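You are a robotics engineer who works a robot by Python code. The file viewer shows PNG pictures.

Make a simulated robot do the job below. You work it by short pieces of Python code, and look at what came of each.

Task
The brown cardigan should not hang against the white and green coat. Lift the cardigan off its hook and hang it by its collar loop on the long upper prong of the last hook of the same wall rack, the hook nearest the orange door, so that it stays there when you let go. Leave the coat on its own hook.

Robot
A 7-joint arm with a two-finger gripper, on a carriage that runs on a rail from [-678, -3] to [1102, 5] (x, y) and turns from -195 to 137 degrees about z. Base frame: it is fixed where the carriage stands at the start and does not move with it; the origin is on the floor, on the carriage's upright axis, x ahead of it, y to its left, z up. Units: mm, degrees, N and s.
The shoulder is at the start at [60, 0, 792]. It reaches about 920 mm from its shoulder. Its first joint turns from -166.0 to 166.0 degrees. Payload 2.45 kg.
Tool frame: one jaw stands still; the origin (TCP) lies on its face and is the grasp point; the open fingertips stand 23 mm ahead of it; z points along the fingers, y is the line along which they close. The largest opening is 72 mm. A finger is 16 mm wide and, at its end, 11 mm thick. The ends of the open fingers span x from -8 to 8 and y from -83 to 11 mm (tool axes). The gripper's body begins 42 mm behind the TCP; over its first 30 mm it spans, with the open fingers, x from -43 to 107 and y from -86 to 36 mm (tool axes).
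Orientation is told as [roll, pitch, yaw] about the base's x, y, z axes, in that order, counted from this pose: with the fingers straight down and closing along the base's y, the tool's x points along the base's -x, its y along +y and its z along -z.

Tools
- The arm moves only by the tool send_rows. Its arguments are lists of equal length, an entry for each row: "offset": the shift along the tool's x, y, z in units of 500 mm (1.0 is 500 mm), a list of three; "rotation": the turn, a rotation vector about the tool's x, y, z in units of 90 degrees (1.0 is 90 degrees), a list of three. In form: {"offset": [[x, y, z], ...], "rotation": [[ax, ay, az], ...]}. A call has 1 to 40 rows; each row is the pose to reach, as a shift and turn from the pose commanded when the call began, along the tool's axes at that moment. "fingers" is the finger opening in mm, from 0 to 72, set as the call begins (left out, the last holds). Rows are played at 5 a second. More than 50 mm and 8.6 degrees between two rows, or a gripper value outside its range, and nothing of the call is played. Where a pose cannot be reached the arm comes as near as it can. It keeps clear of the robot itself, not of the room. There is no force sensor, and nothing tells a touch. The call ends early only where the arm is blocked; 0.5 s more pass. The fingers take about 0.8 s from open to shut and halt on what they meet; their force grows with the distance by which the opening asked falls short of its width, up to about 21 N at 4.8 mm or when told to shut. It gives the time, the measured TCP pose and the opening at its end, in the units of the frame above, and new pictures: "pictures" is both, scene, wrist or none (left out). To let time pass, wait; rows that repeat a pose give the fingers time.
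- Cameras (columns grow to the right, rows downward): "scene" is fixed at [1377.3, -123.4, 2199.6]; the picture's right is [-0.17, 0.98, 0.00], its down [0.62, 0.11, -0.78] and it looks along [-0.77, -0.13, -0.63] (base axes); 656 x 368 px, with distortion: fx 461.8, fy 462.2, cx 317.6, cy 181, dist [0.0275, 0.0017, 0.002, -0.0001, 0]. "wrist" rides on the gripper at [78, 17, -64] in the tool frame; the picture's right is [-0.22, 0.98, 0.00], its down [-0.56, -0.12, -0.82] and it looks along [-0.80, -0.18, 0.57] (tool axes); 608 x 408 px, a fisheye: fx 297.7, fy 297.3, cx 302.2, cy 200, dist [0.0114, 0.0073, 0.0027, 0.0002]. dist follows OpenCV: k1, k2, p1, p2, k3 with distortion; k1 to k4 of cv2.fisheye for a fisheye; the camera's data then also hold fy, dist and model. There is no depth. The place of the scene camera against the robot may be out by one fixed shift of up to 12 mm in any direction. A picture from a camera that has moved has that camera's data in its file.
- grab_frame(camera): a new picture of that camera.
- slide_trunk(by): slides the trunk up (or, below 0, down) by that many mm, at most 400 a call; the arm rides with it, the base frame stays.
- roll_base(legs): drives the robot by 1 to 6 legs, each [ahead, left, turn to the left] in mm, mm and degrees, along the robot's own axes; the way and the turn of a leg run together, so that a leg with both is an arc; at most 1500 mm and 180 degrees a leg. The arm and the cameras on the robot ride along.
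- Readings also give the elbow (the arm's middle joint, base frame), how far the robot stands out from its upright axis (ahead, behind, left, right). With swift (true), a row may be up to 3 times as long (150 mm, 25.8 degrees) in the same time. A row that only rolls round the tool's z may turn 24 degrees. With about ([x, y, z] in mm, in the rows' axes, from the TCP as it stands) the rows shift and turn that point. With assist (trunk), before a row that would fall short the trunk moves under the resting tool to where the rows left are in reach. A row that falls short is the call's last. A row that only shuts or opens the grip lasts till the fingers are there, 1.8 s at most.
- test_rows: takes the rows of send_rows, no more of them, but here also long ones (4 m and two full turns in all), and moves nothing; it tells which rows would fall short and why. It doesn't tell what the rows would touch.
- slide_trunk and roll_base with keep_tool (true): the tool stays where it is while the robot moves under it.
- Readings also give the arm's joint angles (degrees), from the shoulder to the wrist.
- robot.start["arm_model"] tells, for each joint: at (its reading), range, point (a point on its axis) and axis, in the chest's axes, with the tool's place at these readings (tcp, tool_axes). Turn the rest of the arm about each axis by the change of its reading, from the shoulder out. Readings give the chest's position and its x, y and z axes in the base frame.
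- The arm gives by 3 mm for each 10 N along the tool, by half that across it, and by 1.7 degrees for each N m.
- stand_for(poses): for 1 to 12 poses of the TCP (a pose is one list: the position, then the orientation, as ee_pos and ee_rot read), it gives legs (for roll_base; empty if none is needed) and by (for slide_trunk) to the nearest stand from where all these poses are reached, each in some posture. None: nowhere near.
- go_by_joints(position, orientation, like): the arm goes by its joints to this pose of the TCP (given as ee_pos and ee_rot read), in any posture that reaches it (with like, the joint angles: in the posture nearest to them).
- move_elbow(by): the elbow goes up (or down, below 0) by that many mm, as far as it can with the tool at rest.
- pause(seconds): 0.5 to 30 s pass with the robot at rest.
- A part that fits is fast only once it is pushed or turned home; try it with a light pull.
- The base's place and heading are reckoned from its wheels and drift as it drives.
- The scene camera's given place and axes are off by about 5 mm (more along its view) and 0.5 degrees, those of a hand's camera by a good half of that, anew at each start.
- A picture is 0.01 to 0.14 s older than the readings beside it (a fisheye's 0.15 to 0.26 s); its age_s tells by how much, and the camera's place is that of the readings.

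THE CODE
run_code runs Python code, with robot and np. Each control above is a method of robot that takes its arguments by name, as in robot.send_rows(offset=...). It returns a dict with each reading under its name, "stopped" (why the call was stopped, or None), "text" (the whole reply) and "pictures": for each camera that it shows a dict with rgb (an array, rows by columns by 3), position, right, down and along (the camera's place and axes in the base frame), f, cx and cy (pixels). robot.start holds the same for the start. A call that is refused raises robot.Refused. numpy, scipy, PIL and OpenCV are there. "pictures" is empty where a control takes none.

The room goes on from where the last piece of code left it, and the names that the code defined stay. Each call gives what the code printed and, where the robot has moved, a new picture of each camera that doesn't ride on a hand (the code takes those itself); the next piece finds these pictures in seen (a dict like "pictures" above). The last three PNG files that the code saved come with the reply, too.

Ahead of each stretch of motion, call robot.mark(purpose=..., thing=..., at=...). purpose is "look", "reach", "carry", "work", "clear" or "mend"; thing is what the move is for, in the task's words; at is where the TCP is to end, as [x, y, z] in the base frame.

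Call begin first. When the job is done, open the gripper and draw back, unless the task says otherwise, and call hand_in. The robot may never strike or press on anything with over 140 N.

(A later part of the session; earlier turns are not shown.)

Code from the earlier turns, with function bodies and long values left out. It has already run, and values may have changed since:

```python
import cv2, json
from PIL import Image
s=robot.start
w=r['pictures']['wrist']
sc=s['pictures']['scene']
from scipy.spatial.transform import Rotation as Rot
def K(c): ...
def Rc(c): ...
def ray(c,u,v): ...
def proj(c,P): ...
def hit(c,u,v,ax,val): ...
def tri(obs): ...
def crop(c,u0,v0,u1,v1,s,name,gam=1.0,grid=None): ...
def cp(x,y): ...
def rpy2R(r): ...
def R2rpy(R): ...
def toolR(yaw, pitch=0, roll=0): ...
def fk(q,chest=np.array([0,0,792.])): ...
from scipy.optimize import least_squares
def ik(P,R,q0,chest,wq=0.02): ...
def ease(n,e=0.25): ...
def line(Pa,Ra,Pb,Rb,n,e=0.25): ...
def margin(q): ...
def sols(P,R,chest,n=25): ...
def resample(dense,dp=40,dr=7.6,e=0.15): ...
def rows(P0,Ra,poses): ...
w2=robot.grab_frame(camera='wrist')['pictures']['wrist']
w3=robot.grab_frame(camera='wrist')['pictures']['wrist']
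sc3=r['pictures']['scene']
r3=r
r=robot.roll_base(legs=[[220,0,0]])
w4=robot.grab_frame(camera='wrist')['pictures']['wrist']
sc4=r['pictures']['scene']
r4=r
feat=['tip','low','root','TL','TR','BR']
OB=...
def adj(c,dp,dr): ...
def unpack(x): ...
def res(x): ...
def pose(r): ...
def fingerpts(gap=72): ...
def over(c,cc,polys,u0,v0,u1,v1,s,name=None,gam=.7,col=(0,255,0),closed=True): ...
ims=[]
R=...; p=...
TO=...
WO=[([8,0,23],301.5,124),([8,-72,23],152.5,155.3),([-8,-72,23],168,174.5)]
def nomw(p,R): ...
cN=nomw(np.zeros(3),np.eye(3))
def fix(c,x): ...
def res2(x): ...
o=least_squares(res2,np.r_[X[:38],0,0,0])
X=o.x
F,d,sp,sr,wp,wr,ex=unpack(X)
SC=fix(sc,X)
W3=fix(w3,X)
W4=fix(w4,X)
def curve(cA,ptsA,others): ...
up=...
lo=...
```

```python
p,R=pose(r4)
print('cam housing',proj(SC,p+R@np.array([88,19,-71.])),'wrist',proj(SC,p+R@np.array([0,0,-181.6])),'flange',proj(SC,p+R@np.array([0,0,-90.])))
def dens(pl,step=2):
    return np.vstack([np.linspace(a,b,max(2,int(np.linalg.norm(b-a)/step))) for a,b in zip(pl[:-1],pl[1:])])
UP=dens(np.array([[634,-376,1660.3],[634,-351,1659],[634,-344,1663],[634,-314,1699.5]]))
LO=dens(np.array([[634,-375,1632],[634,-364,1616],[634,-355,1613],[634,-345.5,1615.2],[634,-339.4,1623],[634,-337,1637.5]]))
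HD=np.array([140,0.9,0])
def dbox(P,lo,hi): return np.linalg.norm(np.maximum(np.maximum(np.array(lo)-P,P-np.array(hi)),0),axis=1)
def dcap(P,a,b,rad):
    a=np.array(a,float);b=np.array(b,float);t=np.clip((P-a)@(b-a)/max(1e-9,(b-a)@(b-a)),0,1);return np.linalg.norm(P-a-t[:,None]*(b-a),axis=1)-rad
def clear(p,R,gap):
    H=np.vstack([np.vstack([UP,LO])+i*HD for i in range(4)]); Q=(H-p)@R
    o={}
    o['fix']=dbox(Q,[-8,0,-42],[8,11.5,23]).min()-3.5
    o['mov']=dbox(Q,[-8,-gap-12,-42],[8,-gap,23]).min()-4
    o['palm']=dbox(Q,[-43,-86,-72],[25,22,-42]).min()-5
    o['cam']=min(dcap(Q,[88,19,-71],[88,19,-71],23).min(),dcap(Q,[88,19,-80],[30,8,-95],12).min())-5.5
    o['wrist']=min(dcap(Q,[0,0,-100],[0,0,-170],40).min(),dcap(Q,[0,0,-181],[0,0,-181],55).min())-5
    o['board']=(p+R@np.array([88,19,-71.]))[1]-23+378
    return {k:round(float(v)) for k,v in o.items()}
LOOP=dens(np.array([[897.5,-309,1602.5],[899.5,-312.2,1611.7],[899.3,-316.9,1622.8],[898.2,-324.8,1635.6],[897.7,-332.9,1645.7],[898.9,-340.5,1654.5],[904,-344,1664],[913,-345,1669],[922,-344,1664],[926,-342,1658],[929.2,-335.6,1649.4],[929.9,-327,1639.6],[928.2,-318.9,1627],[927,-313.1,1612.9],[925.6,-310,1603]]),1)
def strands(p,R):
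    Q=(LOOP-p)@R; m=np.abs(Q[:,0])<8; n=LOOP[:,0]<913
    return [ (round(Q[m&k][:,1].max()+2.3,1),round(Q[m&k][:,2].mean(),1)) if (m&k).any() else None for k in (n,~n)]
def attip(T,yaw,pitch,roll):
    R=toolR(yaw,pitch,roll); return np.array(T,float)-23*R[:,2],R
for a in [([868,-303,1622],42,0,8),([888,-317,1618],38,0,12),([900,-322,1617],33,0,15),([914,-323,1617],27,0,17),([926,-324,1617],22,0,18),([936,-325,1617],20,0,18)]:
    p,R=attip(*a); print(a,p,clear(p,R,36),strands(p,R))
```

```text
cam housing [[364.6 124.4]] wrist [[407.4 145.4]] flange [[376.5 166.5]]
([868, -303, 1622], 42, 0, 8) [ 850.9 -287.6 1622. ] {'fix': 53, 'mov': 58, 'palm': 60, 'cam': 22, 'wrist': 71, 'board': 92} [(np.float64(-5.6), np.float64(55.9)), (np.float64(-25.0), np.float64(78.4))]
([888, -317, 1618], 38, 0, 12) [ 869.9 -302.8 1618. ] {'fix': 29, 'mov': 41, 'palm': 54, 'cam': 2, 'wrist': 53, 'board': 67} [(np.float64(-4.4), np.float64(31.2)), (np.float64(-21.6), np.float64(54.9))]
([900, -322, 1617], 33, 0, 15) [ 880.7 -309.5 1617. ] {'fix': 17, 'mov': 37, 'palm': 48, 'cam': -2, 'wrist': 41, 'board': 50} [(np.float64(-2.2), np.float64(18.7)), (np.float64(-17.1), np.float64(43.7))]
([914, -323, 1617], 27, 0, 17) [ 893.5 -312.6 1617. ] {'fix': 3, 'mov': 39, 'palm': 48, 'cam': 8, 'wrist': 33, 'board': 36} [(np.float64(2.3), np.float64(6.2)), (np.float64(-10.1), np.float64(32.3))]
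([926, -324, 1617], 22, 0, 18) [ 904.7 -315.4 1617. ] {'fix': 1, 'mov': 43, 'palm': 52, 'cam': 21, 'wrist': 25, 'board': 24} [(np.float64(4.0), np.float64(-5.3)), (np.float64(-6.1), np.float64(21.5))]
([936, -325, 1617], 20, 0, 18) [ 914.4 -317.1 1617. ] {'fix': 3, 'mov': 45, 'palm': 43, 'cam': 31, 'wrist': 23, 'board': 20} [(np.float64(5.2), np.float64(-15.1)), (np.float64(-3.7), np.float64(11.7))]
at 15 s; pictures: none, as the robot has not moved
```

```python
def spline(keys,n=120):
    from scipy.interpolate import PchipInterpolator
    A=np.array([list(k[0])+list(k[1:]) for k in keys],float)
    t=np.r_[0,np.cumsum(np.linalg.norm(np.diff(A*[1,1,1,2,2,2],axis=0),axis=1))]
    f=PchipInterpolator(t,A); return [f(u) for u in np.linspace(0,t[-1],n)]
keys=[([878,-305,1620],48,0,-4),([890,-317,1617.5],44,0,-2),([900,-322,1616.5],38,0,3),([912,-321,1616],30,0,10),([925,-321,1616],24,0,16),([935,-323,1616],22,0,17)]
for a in spline(keys,14):
    p,R=attip(a[:3],*a[3:]); print(a,clear(p,R,36),np.array([x if x else (np.nan,np.nan) for x in strands(p,R)]).ravel())
pA,RA=attip(*keys[0]); pc,Rcur=pose(r4)
for p,R in line(pc,Rcur,pA,RA,8): print(p,clear(p,R,36))
full=line(pc,Rcur,pA,RA,8)+[attip(a[:3],*a[3:]) for a in spline(keys,8)]
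pG,RG=full[-1]
full+=[(pG+d_,RG) for d_ in ([0,15,30],[0,45,60],[0,70,60],[-140,70,60],[-280,70,60],[-280,40,55],[-280,0,0])]
print(robot.test_rows(**rows(pc,Rcur,full))['text'])
```

```text
[ 878. -305. 1620.   48.    0.   -4.] {'fix': 44, 'mov': 53, 'palm': 74, 'cam': 48, 'wrist': 81, 'board': 111} [ -2.9  45.1 -25.4  63.7]
[ 882.8 -310.5 1618.8   46.7    0.    -3.5] {'fix': 37, 'mov': 47, 'palm': 71, 'cam': 43, 'wrist': 74, 'board': 104} [ -3.1  37.8 -25.   56.7]
[ 887.3 -315.  1617.9   45.1    0.    -2.7] {'fix': 31, 'mov': 43, 'palm': 69, 'cam': 37, 'wrist': 68, 'board': 96} [ -3.1  31.5 -24.3  51. ]
[ 891.5 -318.  1617.3   43.3    0.    -1.5] {'fix': 26, 'mov': 41, 'palm': 67, 'cam': 32, 'wrist': 63, 'board': 89} [ -2.7  26.4 -22.7  46.8]
[ 895.4 -320.5 1616.9   41.     0.     0.3] {'fix': 21, 'mov': 40, 'palm': 64, 'cam': 26, 'wrist': 57, 'board': 81} [ -2.1  22.1 -21.   43.4]
[ 899.1 -321.9 1616.6   38.6    0.     2.5] {'fix': 18, 'mov': 39, 'palm': 61, 'cam': 21, 'wrist': 52, 'board': 74} [ -1.1  18.6 -19.1  40.8]
[ 902.7 -321.9 1616.3   36.2    0.     4.5] {'fix': 15, 'mov': 40, 'palm': 59, 'cam': 17, 'wrist': 49, 'board': 68} [  0.2  15.9 -16.3  38.9]
[ 906.2 -321.5 1616.1   33.7    0.     6.7] {'fix': 12, 'mov': 41, 'palm': 56, 'cam': 14, 'wrist': 45, 'board': 62} [  2.   13.4 -13.6  37.1]
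[ 909.8 -321.1 1616.    31.3    0.     8.8] {'fix': 9, 'mov': 42, 'palm': 54, 'cam': 12, 'wrist': 42, 'board': 55} [  3.5  10.6 -11.   34.9]
[ 913.7 -321.  1616.    29.1    0.    10.9] {'fix': 5, 'mov': 43, 'palm': 53, 'cam': 12, 'wrist': 39, 'board': 49} [ 4.4  7.  -8.8 32.1]
[ 917.8 -321.  1616.    26.8    0.    13.3] {'fix': 2, 'mov': 44, 'palm': 53, 'cam': 14, 'wrist': 36, 'board': 42} [ 5.3  3.3 -6.8 28.8]
[ 922.5 -321.  1616.    24.8    0.    15.4] {'fix': 2, 'mov': 45, 'palm': 54, 'cam': 17, 'wrist': 33, 'board': 36} [ 6.2 -1.1 -4.9 25. ]
[ 928.1 -321.3 1616.    23.2    0.    16.5] {'fix': 4, 'mov': 47, 'palm': 53, 'cam': 22, 'wrist': 32, 'board': 31} [ 7.2 -6.4 -3.1 19.9]
[ 935. -323. 1616.   22.    0.   17.] {'fix': 5, 'mov': 47, 'palm': 45, 'cam': 30, 'wrist': 30, 'board': 27} [  7.6 -13.7  -2.2  12.9]
[ 794.1 -199.4 1684.6] {'fix': 93, 'mov': 139, 'palm': 118, 'cam': 137, 'wrist': 138, 'board': 182}
[ 804.2 -212.5 1675.1] {'fix': 86, 'mov': 131, 'palm': 105, 'cam': 121, 'wrist': 126, 'board': 172}
[ 815.  -226.4 1664.9] {'fix': 82, 'mov': 114, 'palm': 92, 'cam': 104, 'wrist': 113, 'board': 161}
[ 825.7 -240.3 1654.8] {'fix': 82, 'mov': 99, 'palm': 82, 'cam': 89, 'wrist': 103, 'board': 150}
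[ 836.5 -254.2 1644.6] {'fix': 84, 'mov': 87, 'palm': 75, 'cam': 74, 'wrist': 94, 'board': 139}
[ 847.2 -268.  1634.5] {'fix': 68, 'mov': 76, 'palm': 72, 'cam': 61, 'wrist': 88, 'board': 127}
[ 857.3 -281.  1625. ] {'fix': 52, 'mov': 60, 'palm': 74, 'cam': 52, 'wrist': 85, 'board': 117}
[ 862.6 -287.9 1620. ] {'fix': 44, 'mov': 53, 'palm': 74, 'cam': 48, 'wrist': 81, 'board': 111}
every row is in reach
at 15 s; pictures: scene
```

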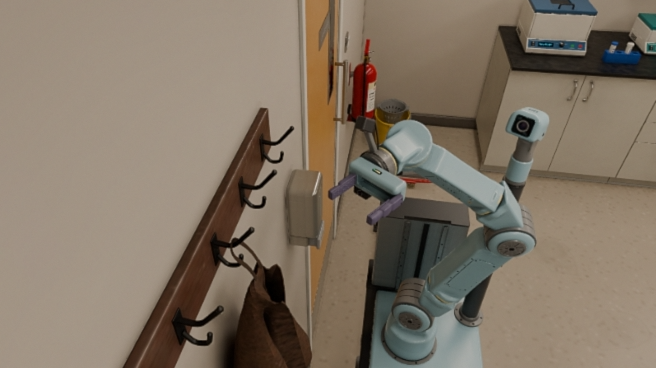

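```python
Pc,Rcm=pose(r4)
def go(poses,fingers=None,pics='both'):
    global Pc,Rcm,r
    kw=rows(Pc,Rcm,poses)
    if fingers is not None: kw['fingers']=fingers
    r=robot.send_rows(**kw,pictures=pics)
    if r['stopped'] is None: Pc,Rcm=np.array(poses[-1][0],float),poses[-1][1]
    else: print('STOPPED',r['stopped']); print(r['text'])
    p,R=pose(r); print('t',r['time'],'pos',p,'err',p-Pc,'roterr',Rot.from_matrix(Rcm.T@R).as_rotvec(degrees=True),'gap',r['finger_gap'],'q',r['joint angles'])
    return r
robot.mark(purpose='reach',thing='collar loop of the brown cardigan',at=pG.round().tolist())
r5=go(line(Pc,Rcm,pA,RA,8),fingers=36)
w5=robot.grab_frame(camera='wrist')['pictures']['wrist']; sc5=r5['pictures']['scene']
def WC(p,R): return adj(nomw(p,R),wp,wr)
W5=WC(Pc,Rcm)
over(w5,W5,[LOOP,LO+2*HD,UP+2*HD]+[Pc+f@Rcm.T for f in fingerpts(36)],180,0,420,200,5,'a.png',closed=False)
over(sc5,SC,[LOOP,LO+2*HD,UP+2*HD]+[Pc+f@Rcm.T for f in fingerpts(36)],200,170,340,310,7,'b.png',closed=False)
crop(w5,0,0,608,408,2,'c.png',0.7,50);
```

```text
t 17.1 pos [ 863.4 -289.5 1619.4] err [ 0.8 -1.6 -0.6] roterr [ 0.1 -0.2 -0.1] gap 35.8 q [119.4, -25.9, 42.5, 88.4, 62.4, 37.4, 117.3]
at 17 s; pictures: scene, _t.png, b.png, c.png
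```

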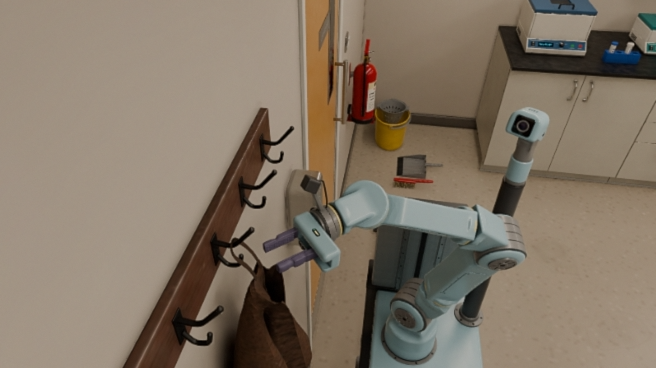

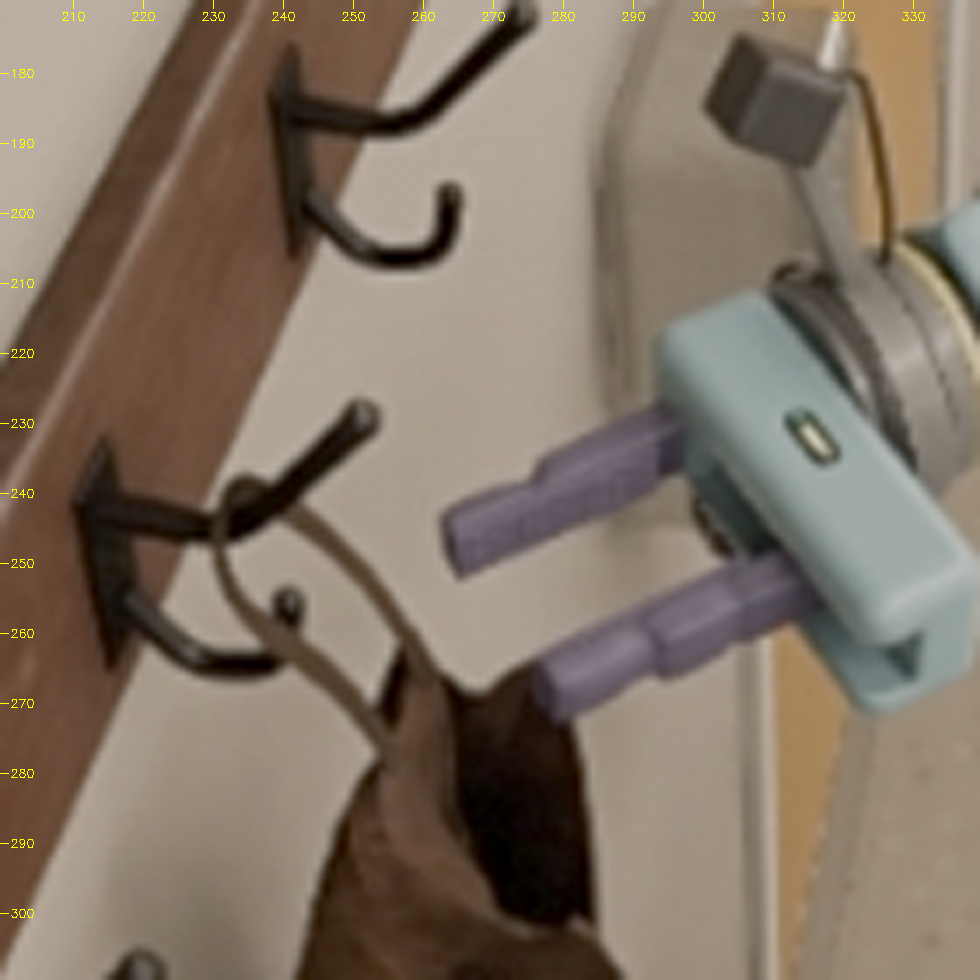

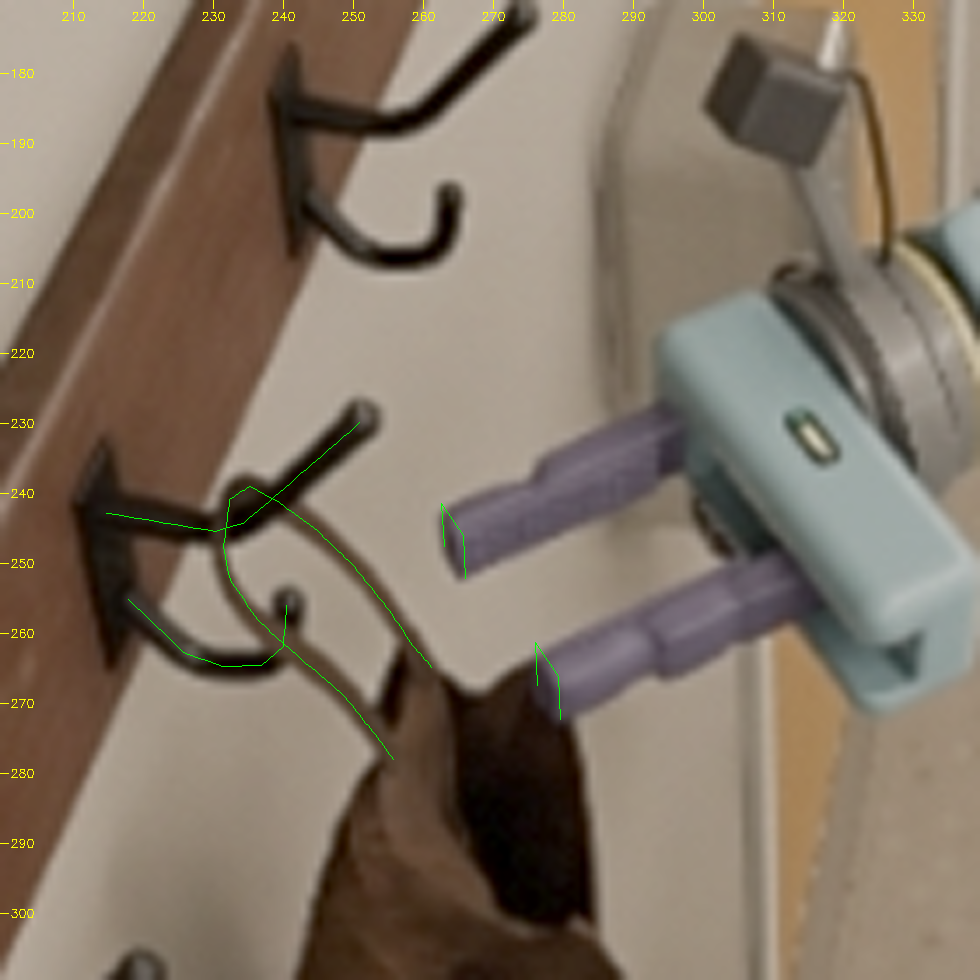

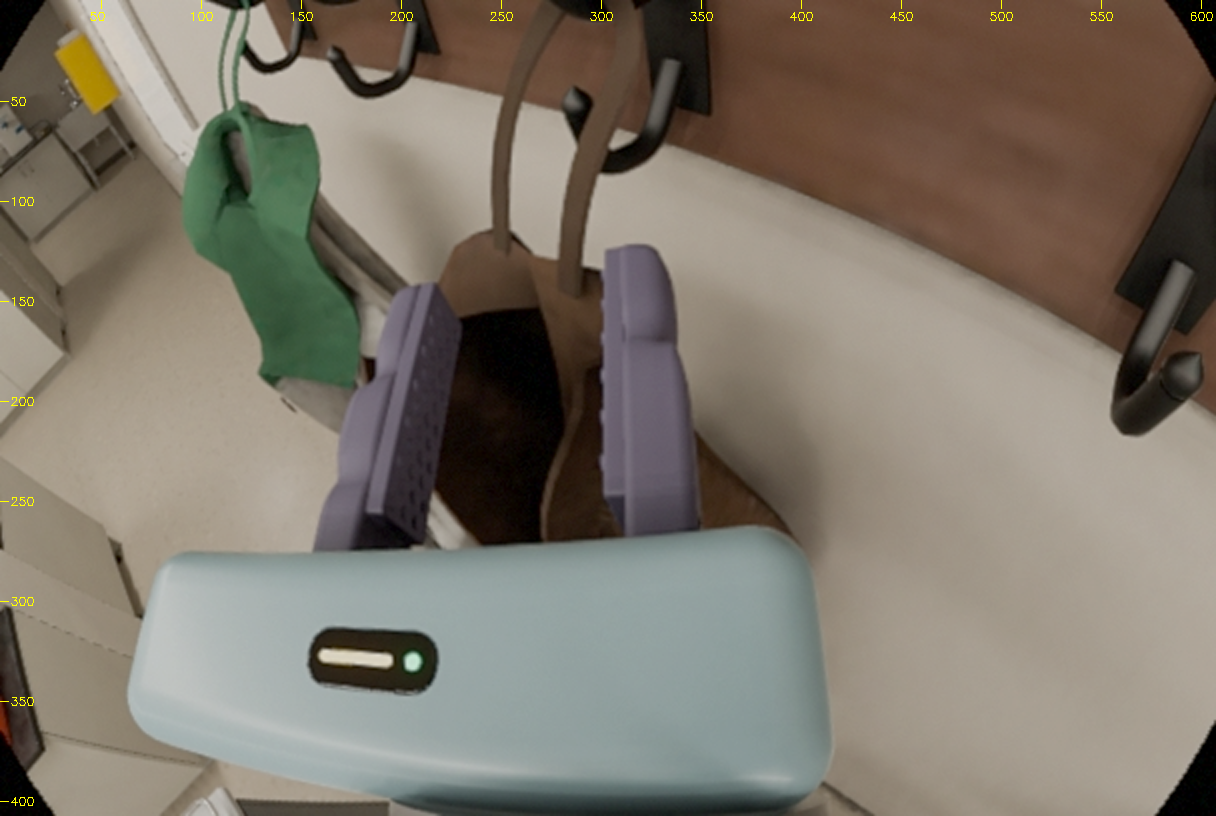

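View /workdir/runs/start0/a.png

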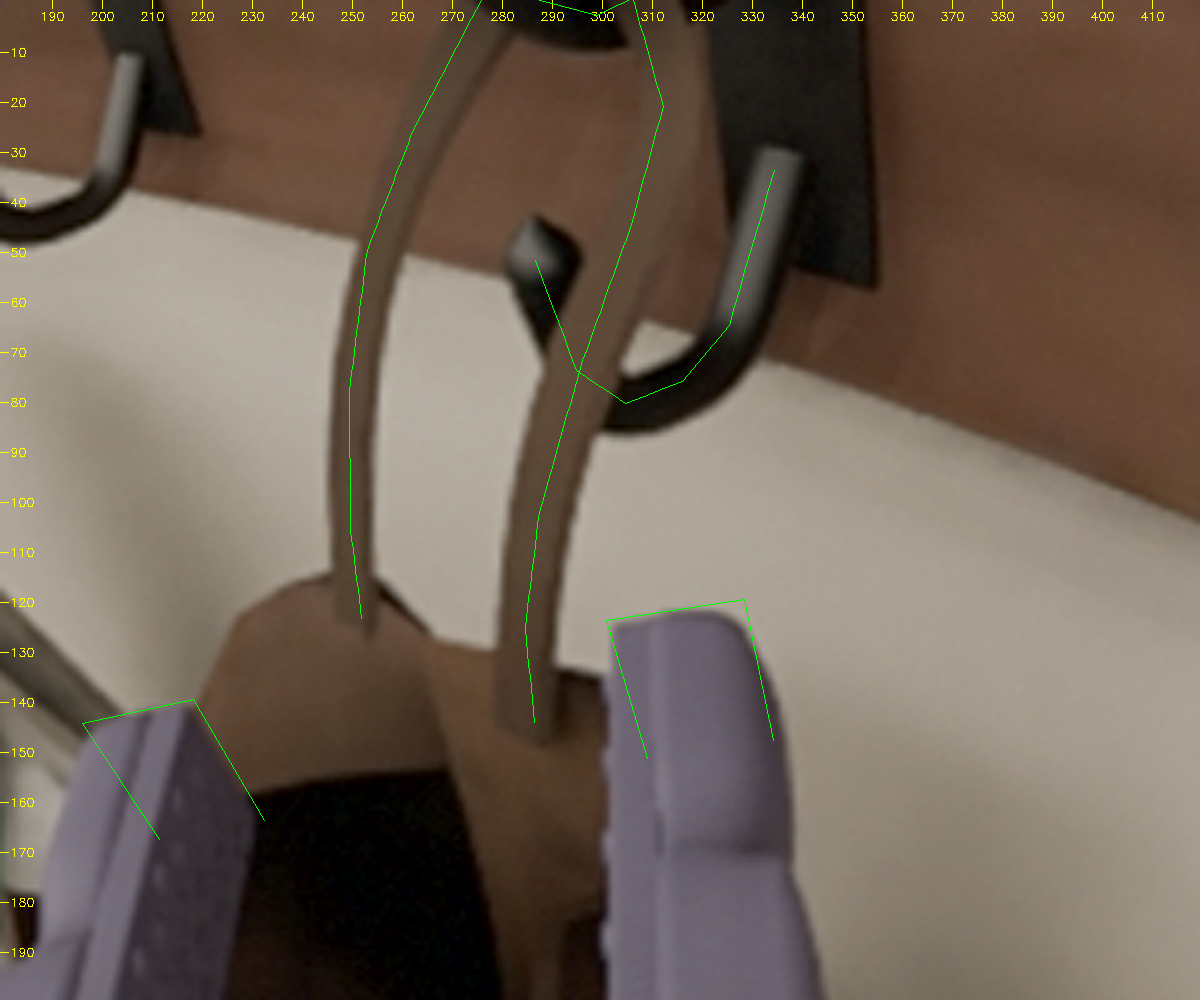

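```python
def over(c,cc,polys,u0,v0,u1,v1,s,name=None,gam=.7,col=(0,255,0),closed=False):
    a=(c['rgb'][v0:v1,u0:u1].astype(float)/255)**gam*255
    im=cv2.resize(a.astype(np.uint8),None,fx=s,fy=s,interpolation=cv2.INTER_CUBIC)
    for u in range((u0//10+1)*10,u1,10):
        x=int((u-u0+.5)*s); cv2.line(im,(x,0),(x,8),(255,255,0),1); cv2.putText(im,str(u),(x-12,20),0,0.4,(255,255,0),1)
    for v in range((v0//10+1)*10,v1,10):
        y=int((v-v0+.5)*s); cv2.line(im,(0,y),(8,y),(255,255,0),1); cv2.putText(im,str(v),(10,y+4),0,0.4,(255,255,0),1)
    for P in polys:
        q=(proj(cc,P)-[u0-.5,v0-.5])*s
        if len(q)==1: cv2.circle(im,tuple(q[0].astype(int).tolist()),3,col,1)
        else: cv2.polylines(im,[q.astype(np.int32)],closed,col,1)
    if name: Image.fromarray(im).save(name)
    return im
dn=[attip(a[:3],*a[3:]) for a in spline(keys,120)]
path=resample(dn,9,5.5,0.25); print(len(path))
r6=go(path)
w6=robot.grab_frame(camera='wrist')['pictures']['wrist']; sc6=r6['pictures']['scene']
W6=WC(Pc,Rcm)
over(w6,W6,[LO+2*HD],180,0,420,280,4,'a.png')
over(sc6,SC,[],200,190,320,310,8,'b.png');
```

```text
10
t 19.6 pos [ 909.5 -316.2 1617.1] err [-4.2 -1.8  1.1] roterr [-0.3  0.5  0.1] gap 35.8 q [109.9, -7.1, 49.2, 81.0, 67.0, 45.4, 116.7]
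at 20 s; pictures: scene, a.png, b.png
```

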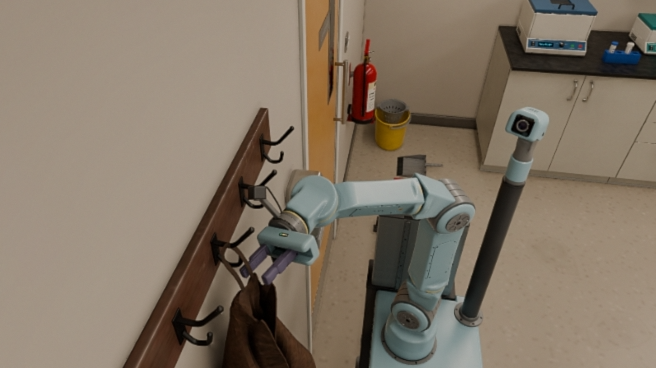

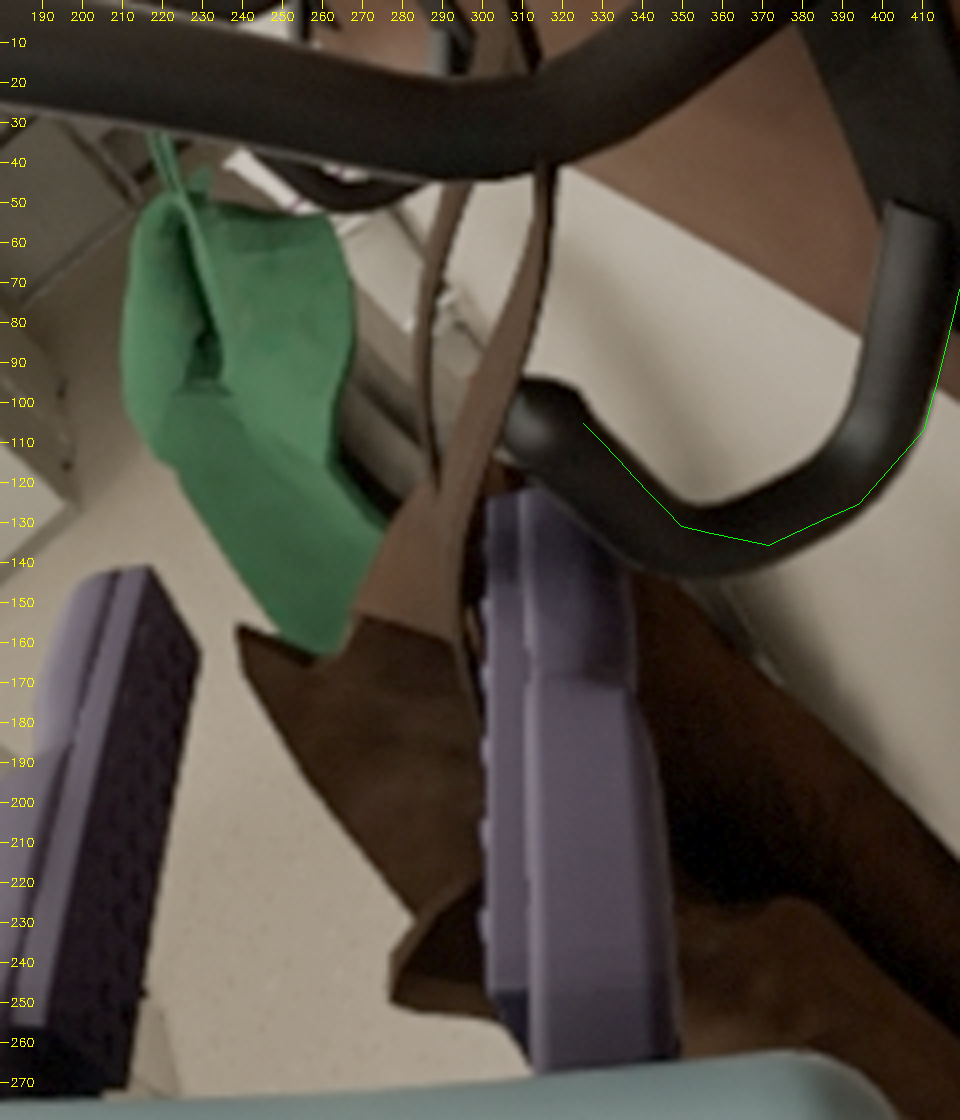

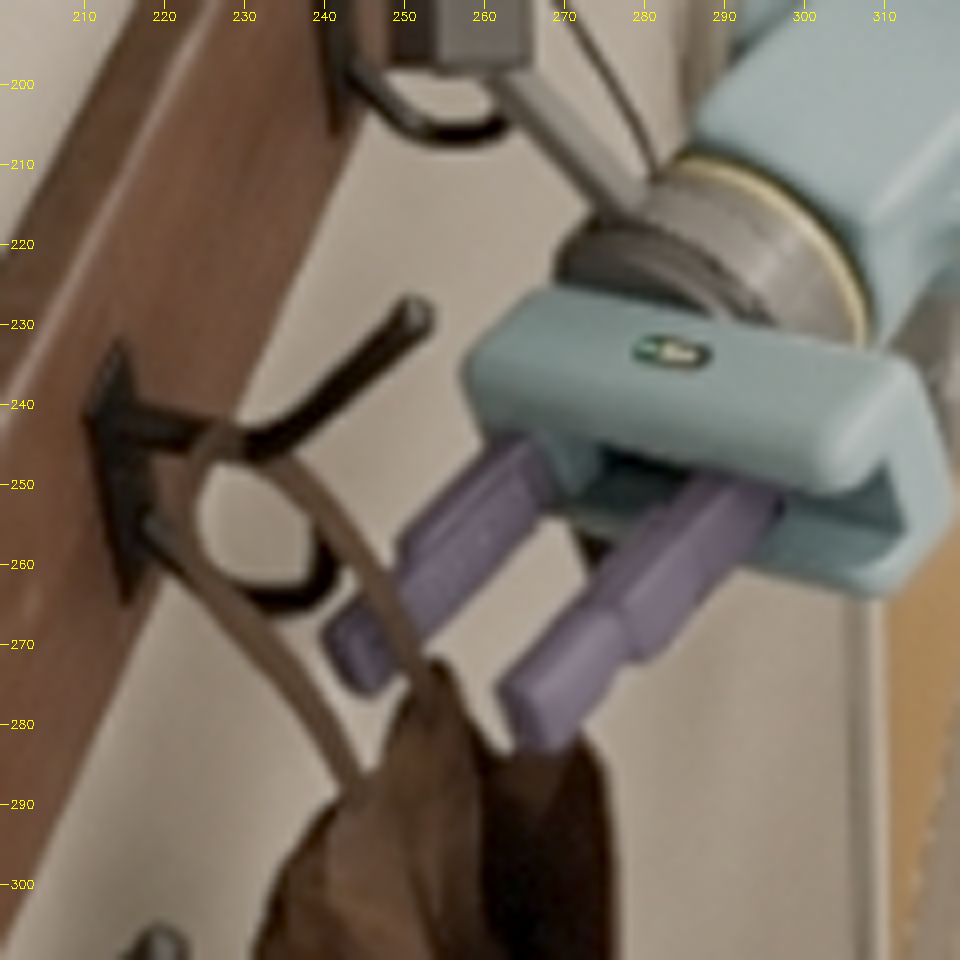

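```python
g=robot.grab_frame(camera='wrist'); w7=g['pictures']['wrist']; print(g['text'])
g=robot.grab_frame(camera='scene'); sc7=g['pictures']['scene']; print(g['text'])
print(np.abs(w7['rgb'].astype(int)-w6['rgb']).mean(),np.abs(sc7['rgb'].astype(int)-sc6['rgb']).mean())
crop(w7,0,0,608,408,2,'a.png',0.6,50)
over(sc7,SC,[],200,215,290,315,10,'b.png',gam=.6)
over(w7,W6,[],250,0,350,180,6,'c.png',gam=.5);
```

```text
taken
taken
2.6343833311833507 1.199088955903146
at 20 s; pictures: a.png, b.png, c.png
```

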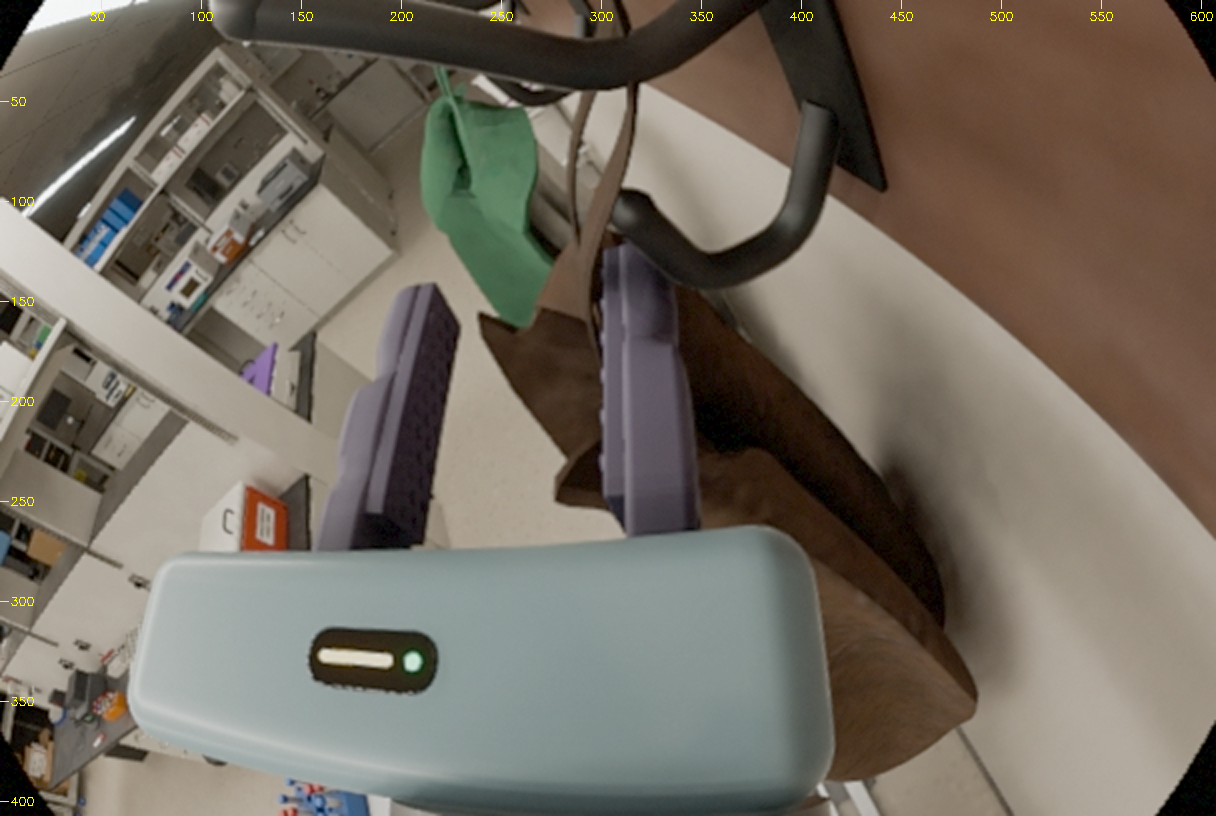

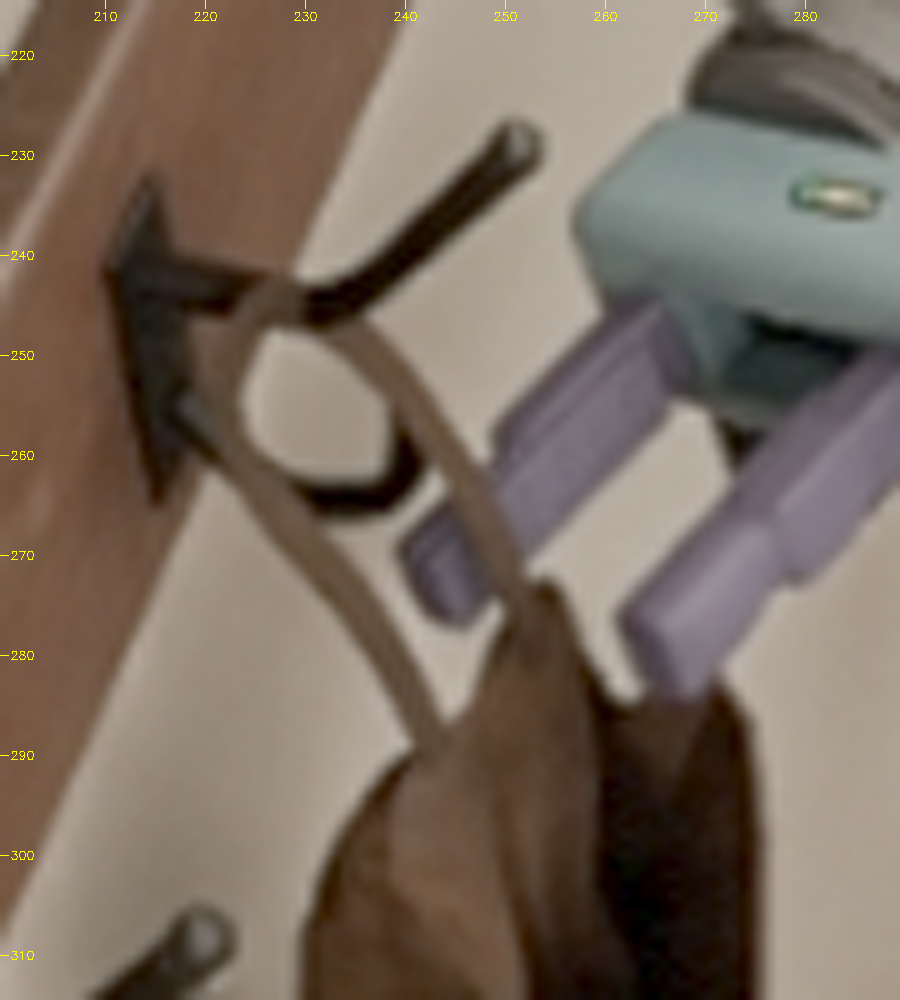

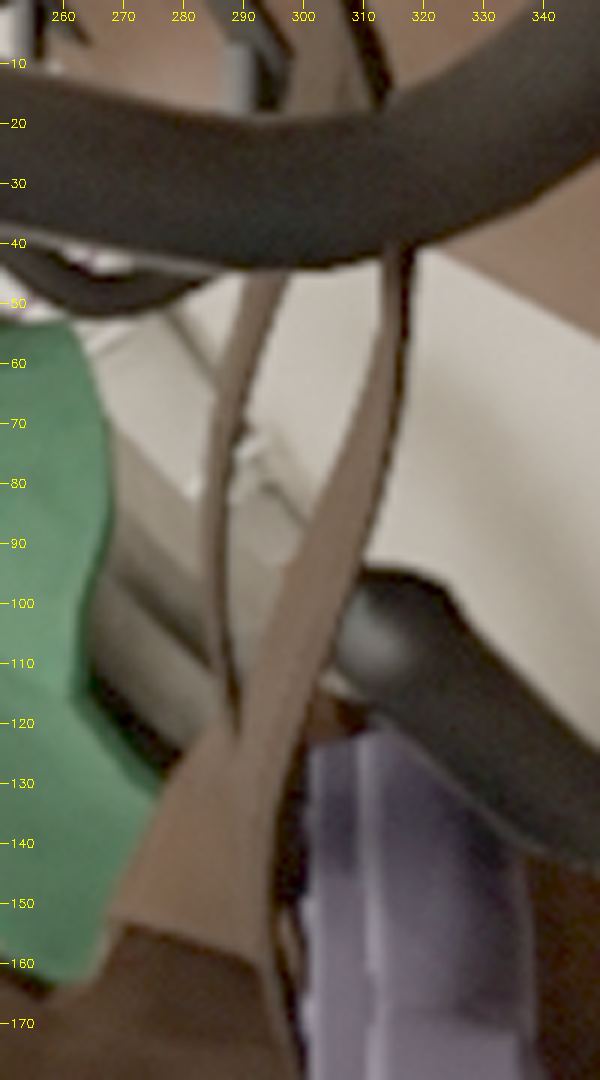

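```python
# true hand pose from the hook seen in the wrist picture and the fingertips in the scene picture
def refine(P0_,R0_,wobs,sobs,sp_=3,sr_=0.6):
    def f(x):
        p=P0_+x[:3];R=R0_@Rot.from_rotvec(x[3:],degrees=True).as_matrix(); c=WC(p,R); o=[]
        for P,u,v in wobs: o+=list((proj(c,P)[0]-[u,v])/1.5)
        for pt,u,v in sobs: o+=list((proj(SC,p+R@np.array(pt))[0]-[u,v])/.8)
        return np.r_[o,x[:3]/sp_,x[3:]/sr_]
    o=least_squares(f,np.zeros(6)); print('refine',o.x,o.fun[:-6]); return P0_+o.x[:3],R0_@Rot.from_rotvec(o.x[3:],degrees=True).as_matrix()
p6,R6=refine(Pc,Rcm,[(F[1]+2*HD,316,105),(F[5]+2*HD,442,94),(F[0]+2*HD,120,3)],[([0,5.5,22],243.5,272),([0,-41.5,22],265,279)])
W6=WC(p6,R6)
def curve(cA,ptsA,others,t0=60,t1=220,P=None,R=None):
    out=[]
    for u,v in ptsA:
        o_,d_=ray(cA,u,v); ts=np.arange(t0,t1,0.25); Q=o_+ts[:,None]*d_; e=0
        for cB,pl in others:
            pl=np.array(pl,float); dn=np.vstack([np.linspace(a,b,30) for a,b in zip(pl[:-1],pl[1:])])
            q=proj(cB,Q); e=e+np.min(np.linalg.norm(q[:,None]-dn[None],axis=2),axis=1)**2
        i=np.argmin(e); out.append(Q[i]); print('   ',(u,v),Q[i],round(float(np.sqrt(e[i])),2),'' if P is None else R.T@(Q[i]-P))
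    return np.array(out)
print('near');n6=curve(W6,[(316,45),(315,62),(310,80),(303,98),(296,118),(293,132)],[(SC,[(229,244.5),(234,247.5),(239.5,253),(244,260),(248,267),(251.5,275)])],P=p6,R=R6)
print('far');f6=curve(W6,[(293,47),(288,65),(285.5,85),(286,103),(289,120)],[(SC,[(226,245),(222.5,250),(222,256),(226,263),(232,270),(238,278),(243,289)])],P=p6,R=R6)
for a,b in (((278,240),(272,283)),):
    P,e=tri([(W6,*a),(SC,*b)]); print(P,e,R6.T@(P-p6))
```

```text
refine [-5.1 -2.   1.1 -0.4 -0.1  0. ] [-0.6 -0.1  1.1  0.   0.  -0.2 -0.8 -0.1 -0.2 -0.6]
near
    (316, 45) [ 913.1 -345.3 1655.4] 0.04 [44.  12.7 15.1]
    (315, 62) [ 912.8 -342.3 1651. ] 0.13 [39.1 11.4 13.7]
    (310, 80) [ 913.6 -338.1 1646.5] 0.04 [33.5  8.7 12.8]
    (303, 98) [ 915.9 -333.1 1641.3] 0.06 [26.9  5.  13.1]
    (296, 118) [ 919.6 -327.3 1634.2] 0.07 [18.1  0.6 14.3]
    (293, 132) [ 922.6 -323.2 1628. ] 0.07 [10.8 -2.3 15.5]
far
    (293, 47) [ 944.1 -343.3 1646.8] 0.1 [31.9  2.1 43. ]
    (288, 65) [ 946.2 -337.6 1640.7] 0.02 [24.3 -1.9 42.9]
    (285.5, 85) [ 948.3 -331.9 1632.8] 0.07 [14.9 -5.4 42.7]
    (286, 103) [ 950.3 -327.3 1624.2] 0.1 [ 5.3 -7.6 42.8]
    (289, 120) [ 953.2 -323.5 1614. ] 0.12 [-5.8 -9.1 44. ]
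[ 918.4 -286.2 1586.8] [0.1, 0.1] [-38.3 -21.4  -2.2]
at 20 s; pictures: none, as the robot has not moved
```

```python
r8=go([(Pc,Rcm)],fingers=0)
w8=robot.grab_frame(camera='wrist')['pictures']['wrist']; sc8=robot.grab_frame(camera='scene')['pictures']['scene']
over(w8,W6,[],200,0,420,280,4,'a.png',gam=.55)
over(sc8,SC,[],200,215,300,315,10,'b.png',gam=.6);
```

```text
t 20.8 pos [ 912.2 -315.9 1617.1] err [-1.5 -1.5  1.1] roterr [-0.2  0.3  0.5] gap 4.7 q [109.8, -6.8, 49.5, 80.8, 66.6, 45.4, 117.1]
at 21 s; pictures: scene, a.png, b.png
```

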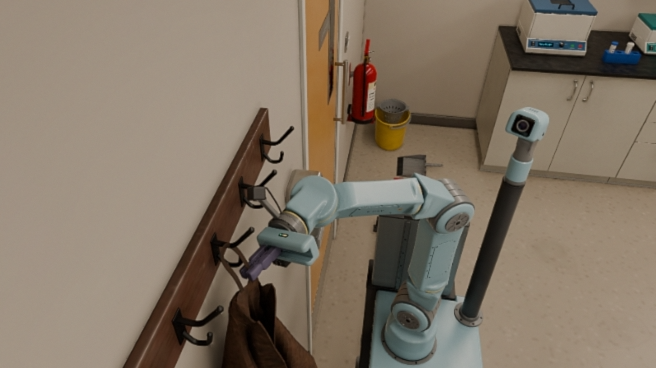

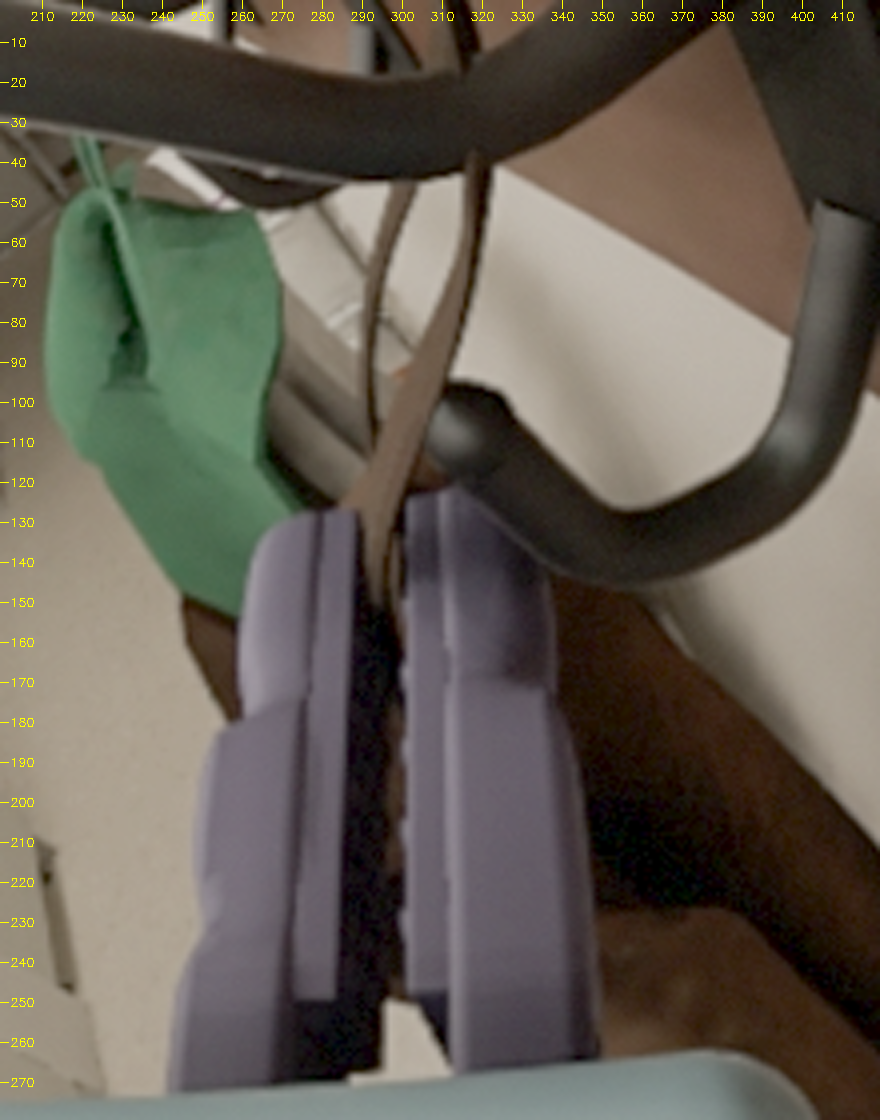

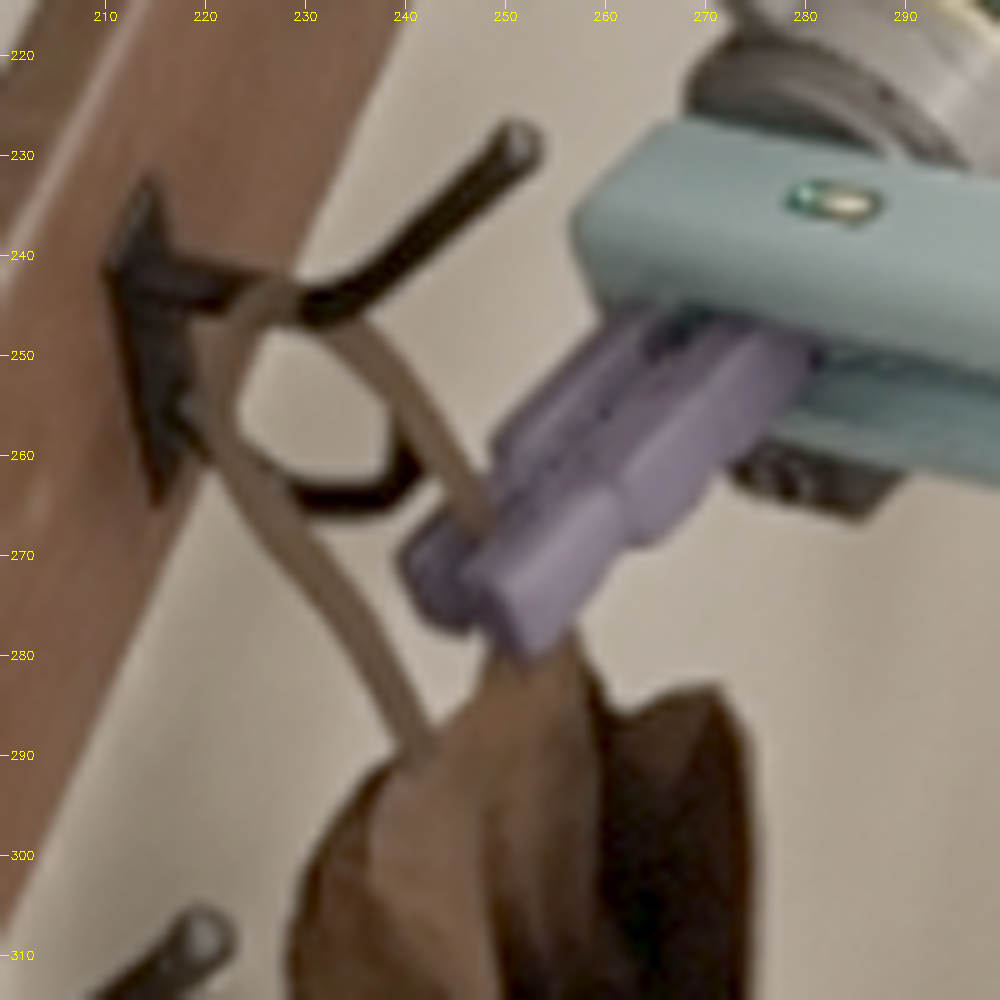

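```python
PG,RG=Pc.copy(),Rcm.copy()
robot.mark(purpose='carry',thing='brown cardigan',at=[622,-316,1618])
r9=go([(PG+np.array(d_),RG) for d_ in ([-1,4,1],[-4,10,6],[-7,15,14],[-9,19,23],[-10,21,28])])
def look(u0=200,v0=190,u1=310,v1=310,polys=()):
    global wl,sl,WL
    wl=robot.grab_frame(camera='wrist')['pictures']['wrist']; sl=robot.grab_frame(camera='scene')['pictures']['scene']; WL=WC(Pc,Rcm)
    over(wl,WL,polys,180,0,440,240,4,'a.png',gam=.55)
    over(sl,SC,polys,u0,v0,u1,v1,int(1000/max(u1-u0,v1-v0)),'b.png',gam=.6)
    return wl,sl
w9,sc9=look()
```

```text
t 22.2 pos [ 905.1 -293.3 1644.6] err [1.4 0.1 0.6] roterr [-0.  -0.2  0.2] gap 4.2 q [110.5, -9.3, 47.3, 76.9, 61.8, 50.1, 123.1]
at 22 s; pictures: scene, a.png, b.png
```

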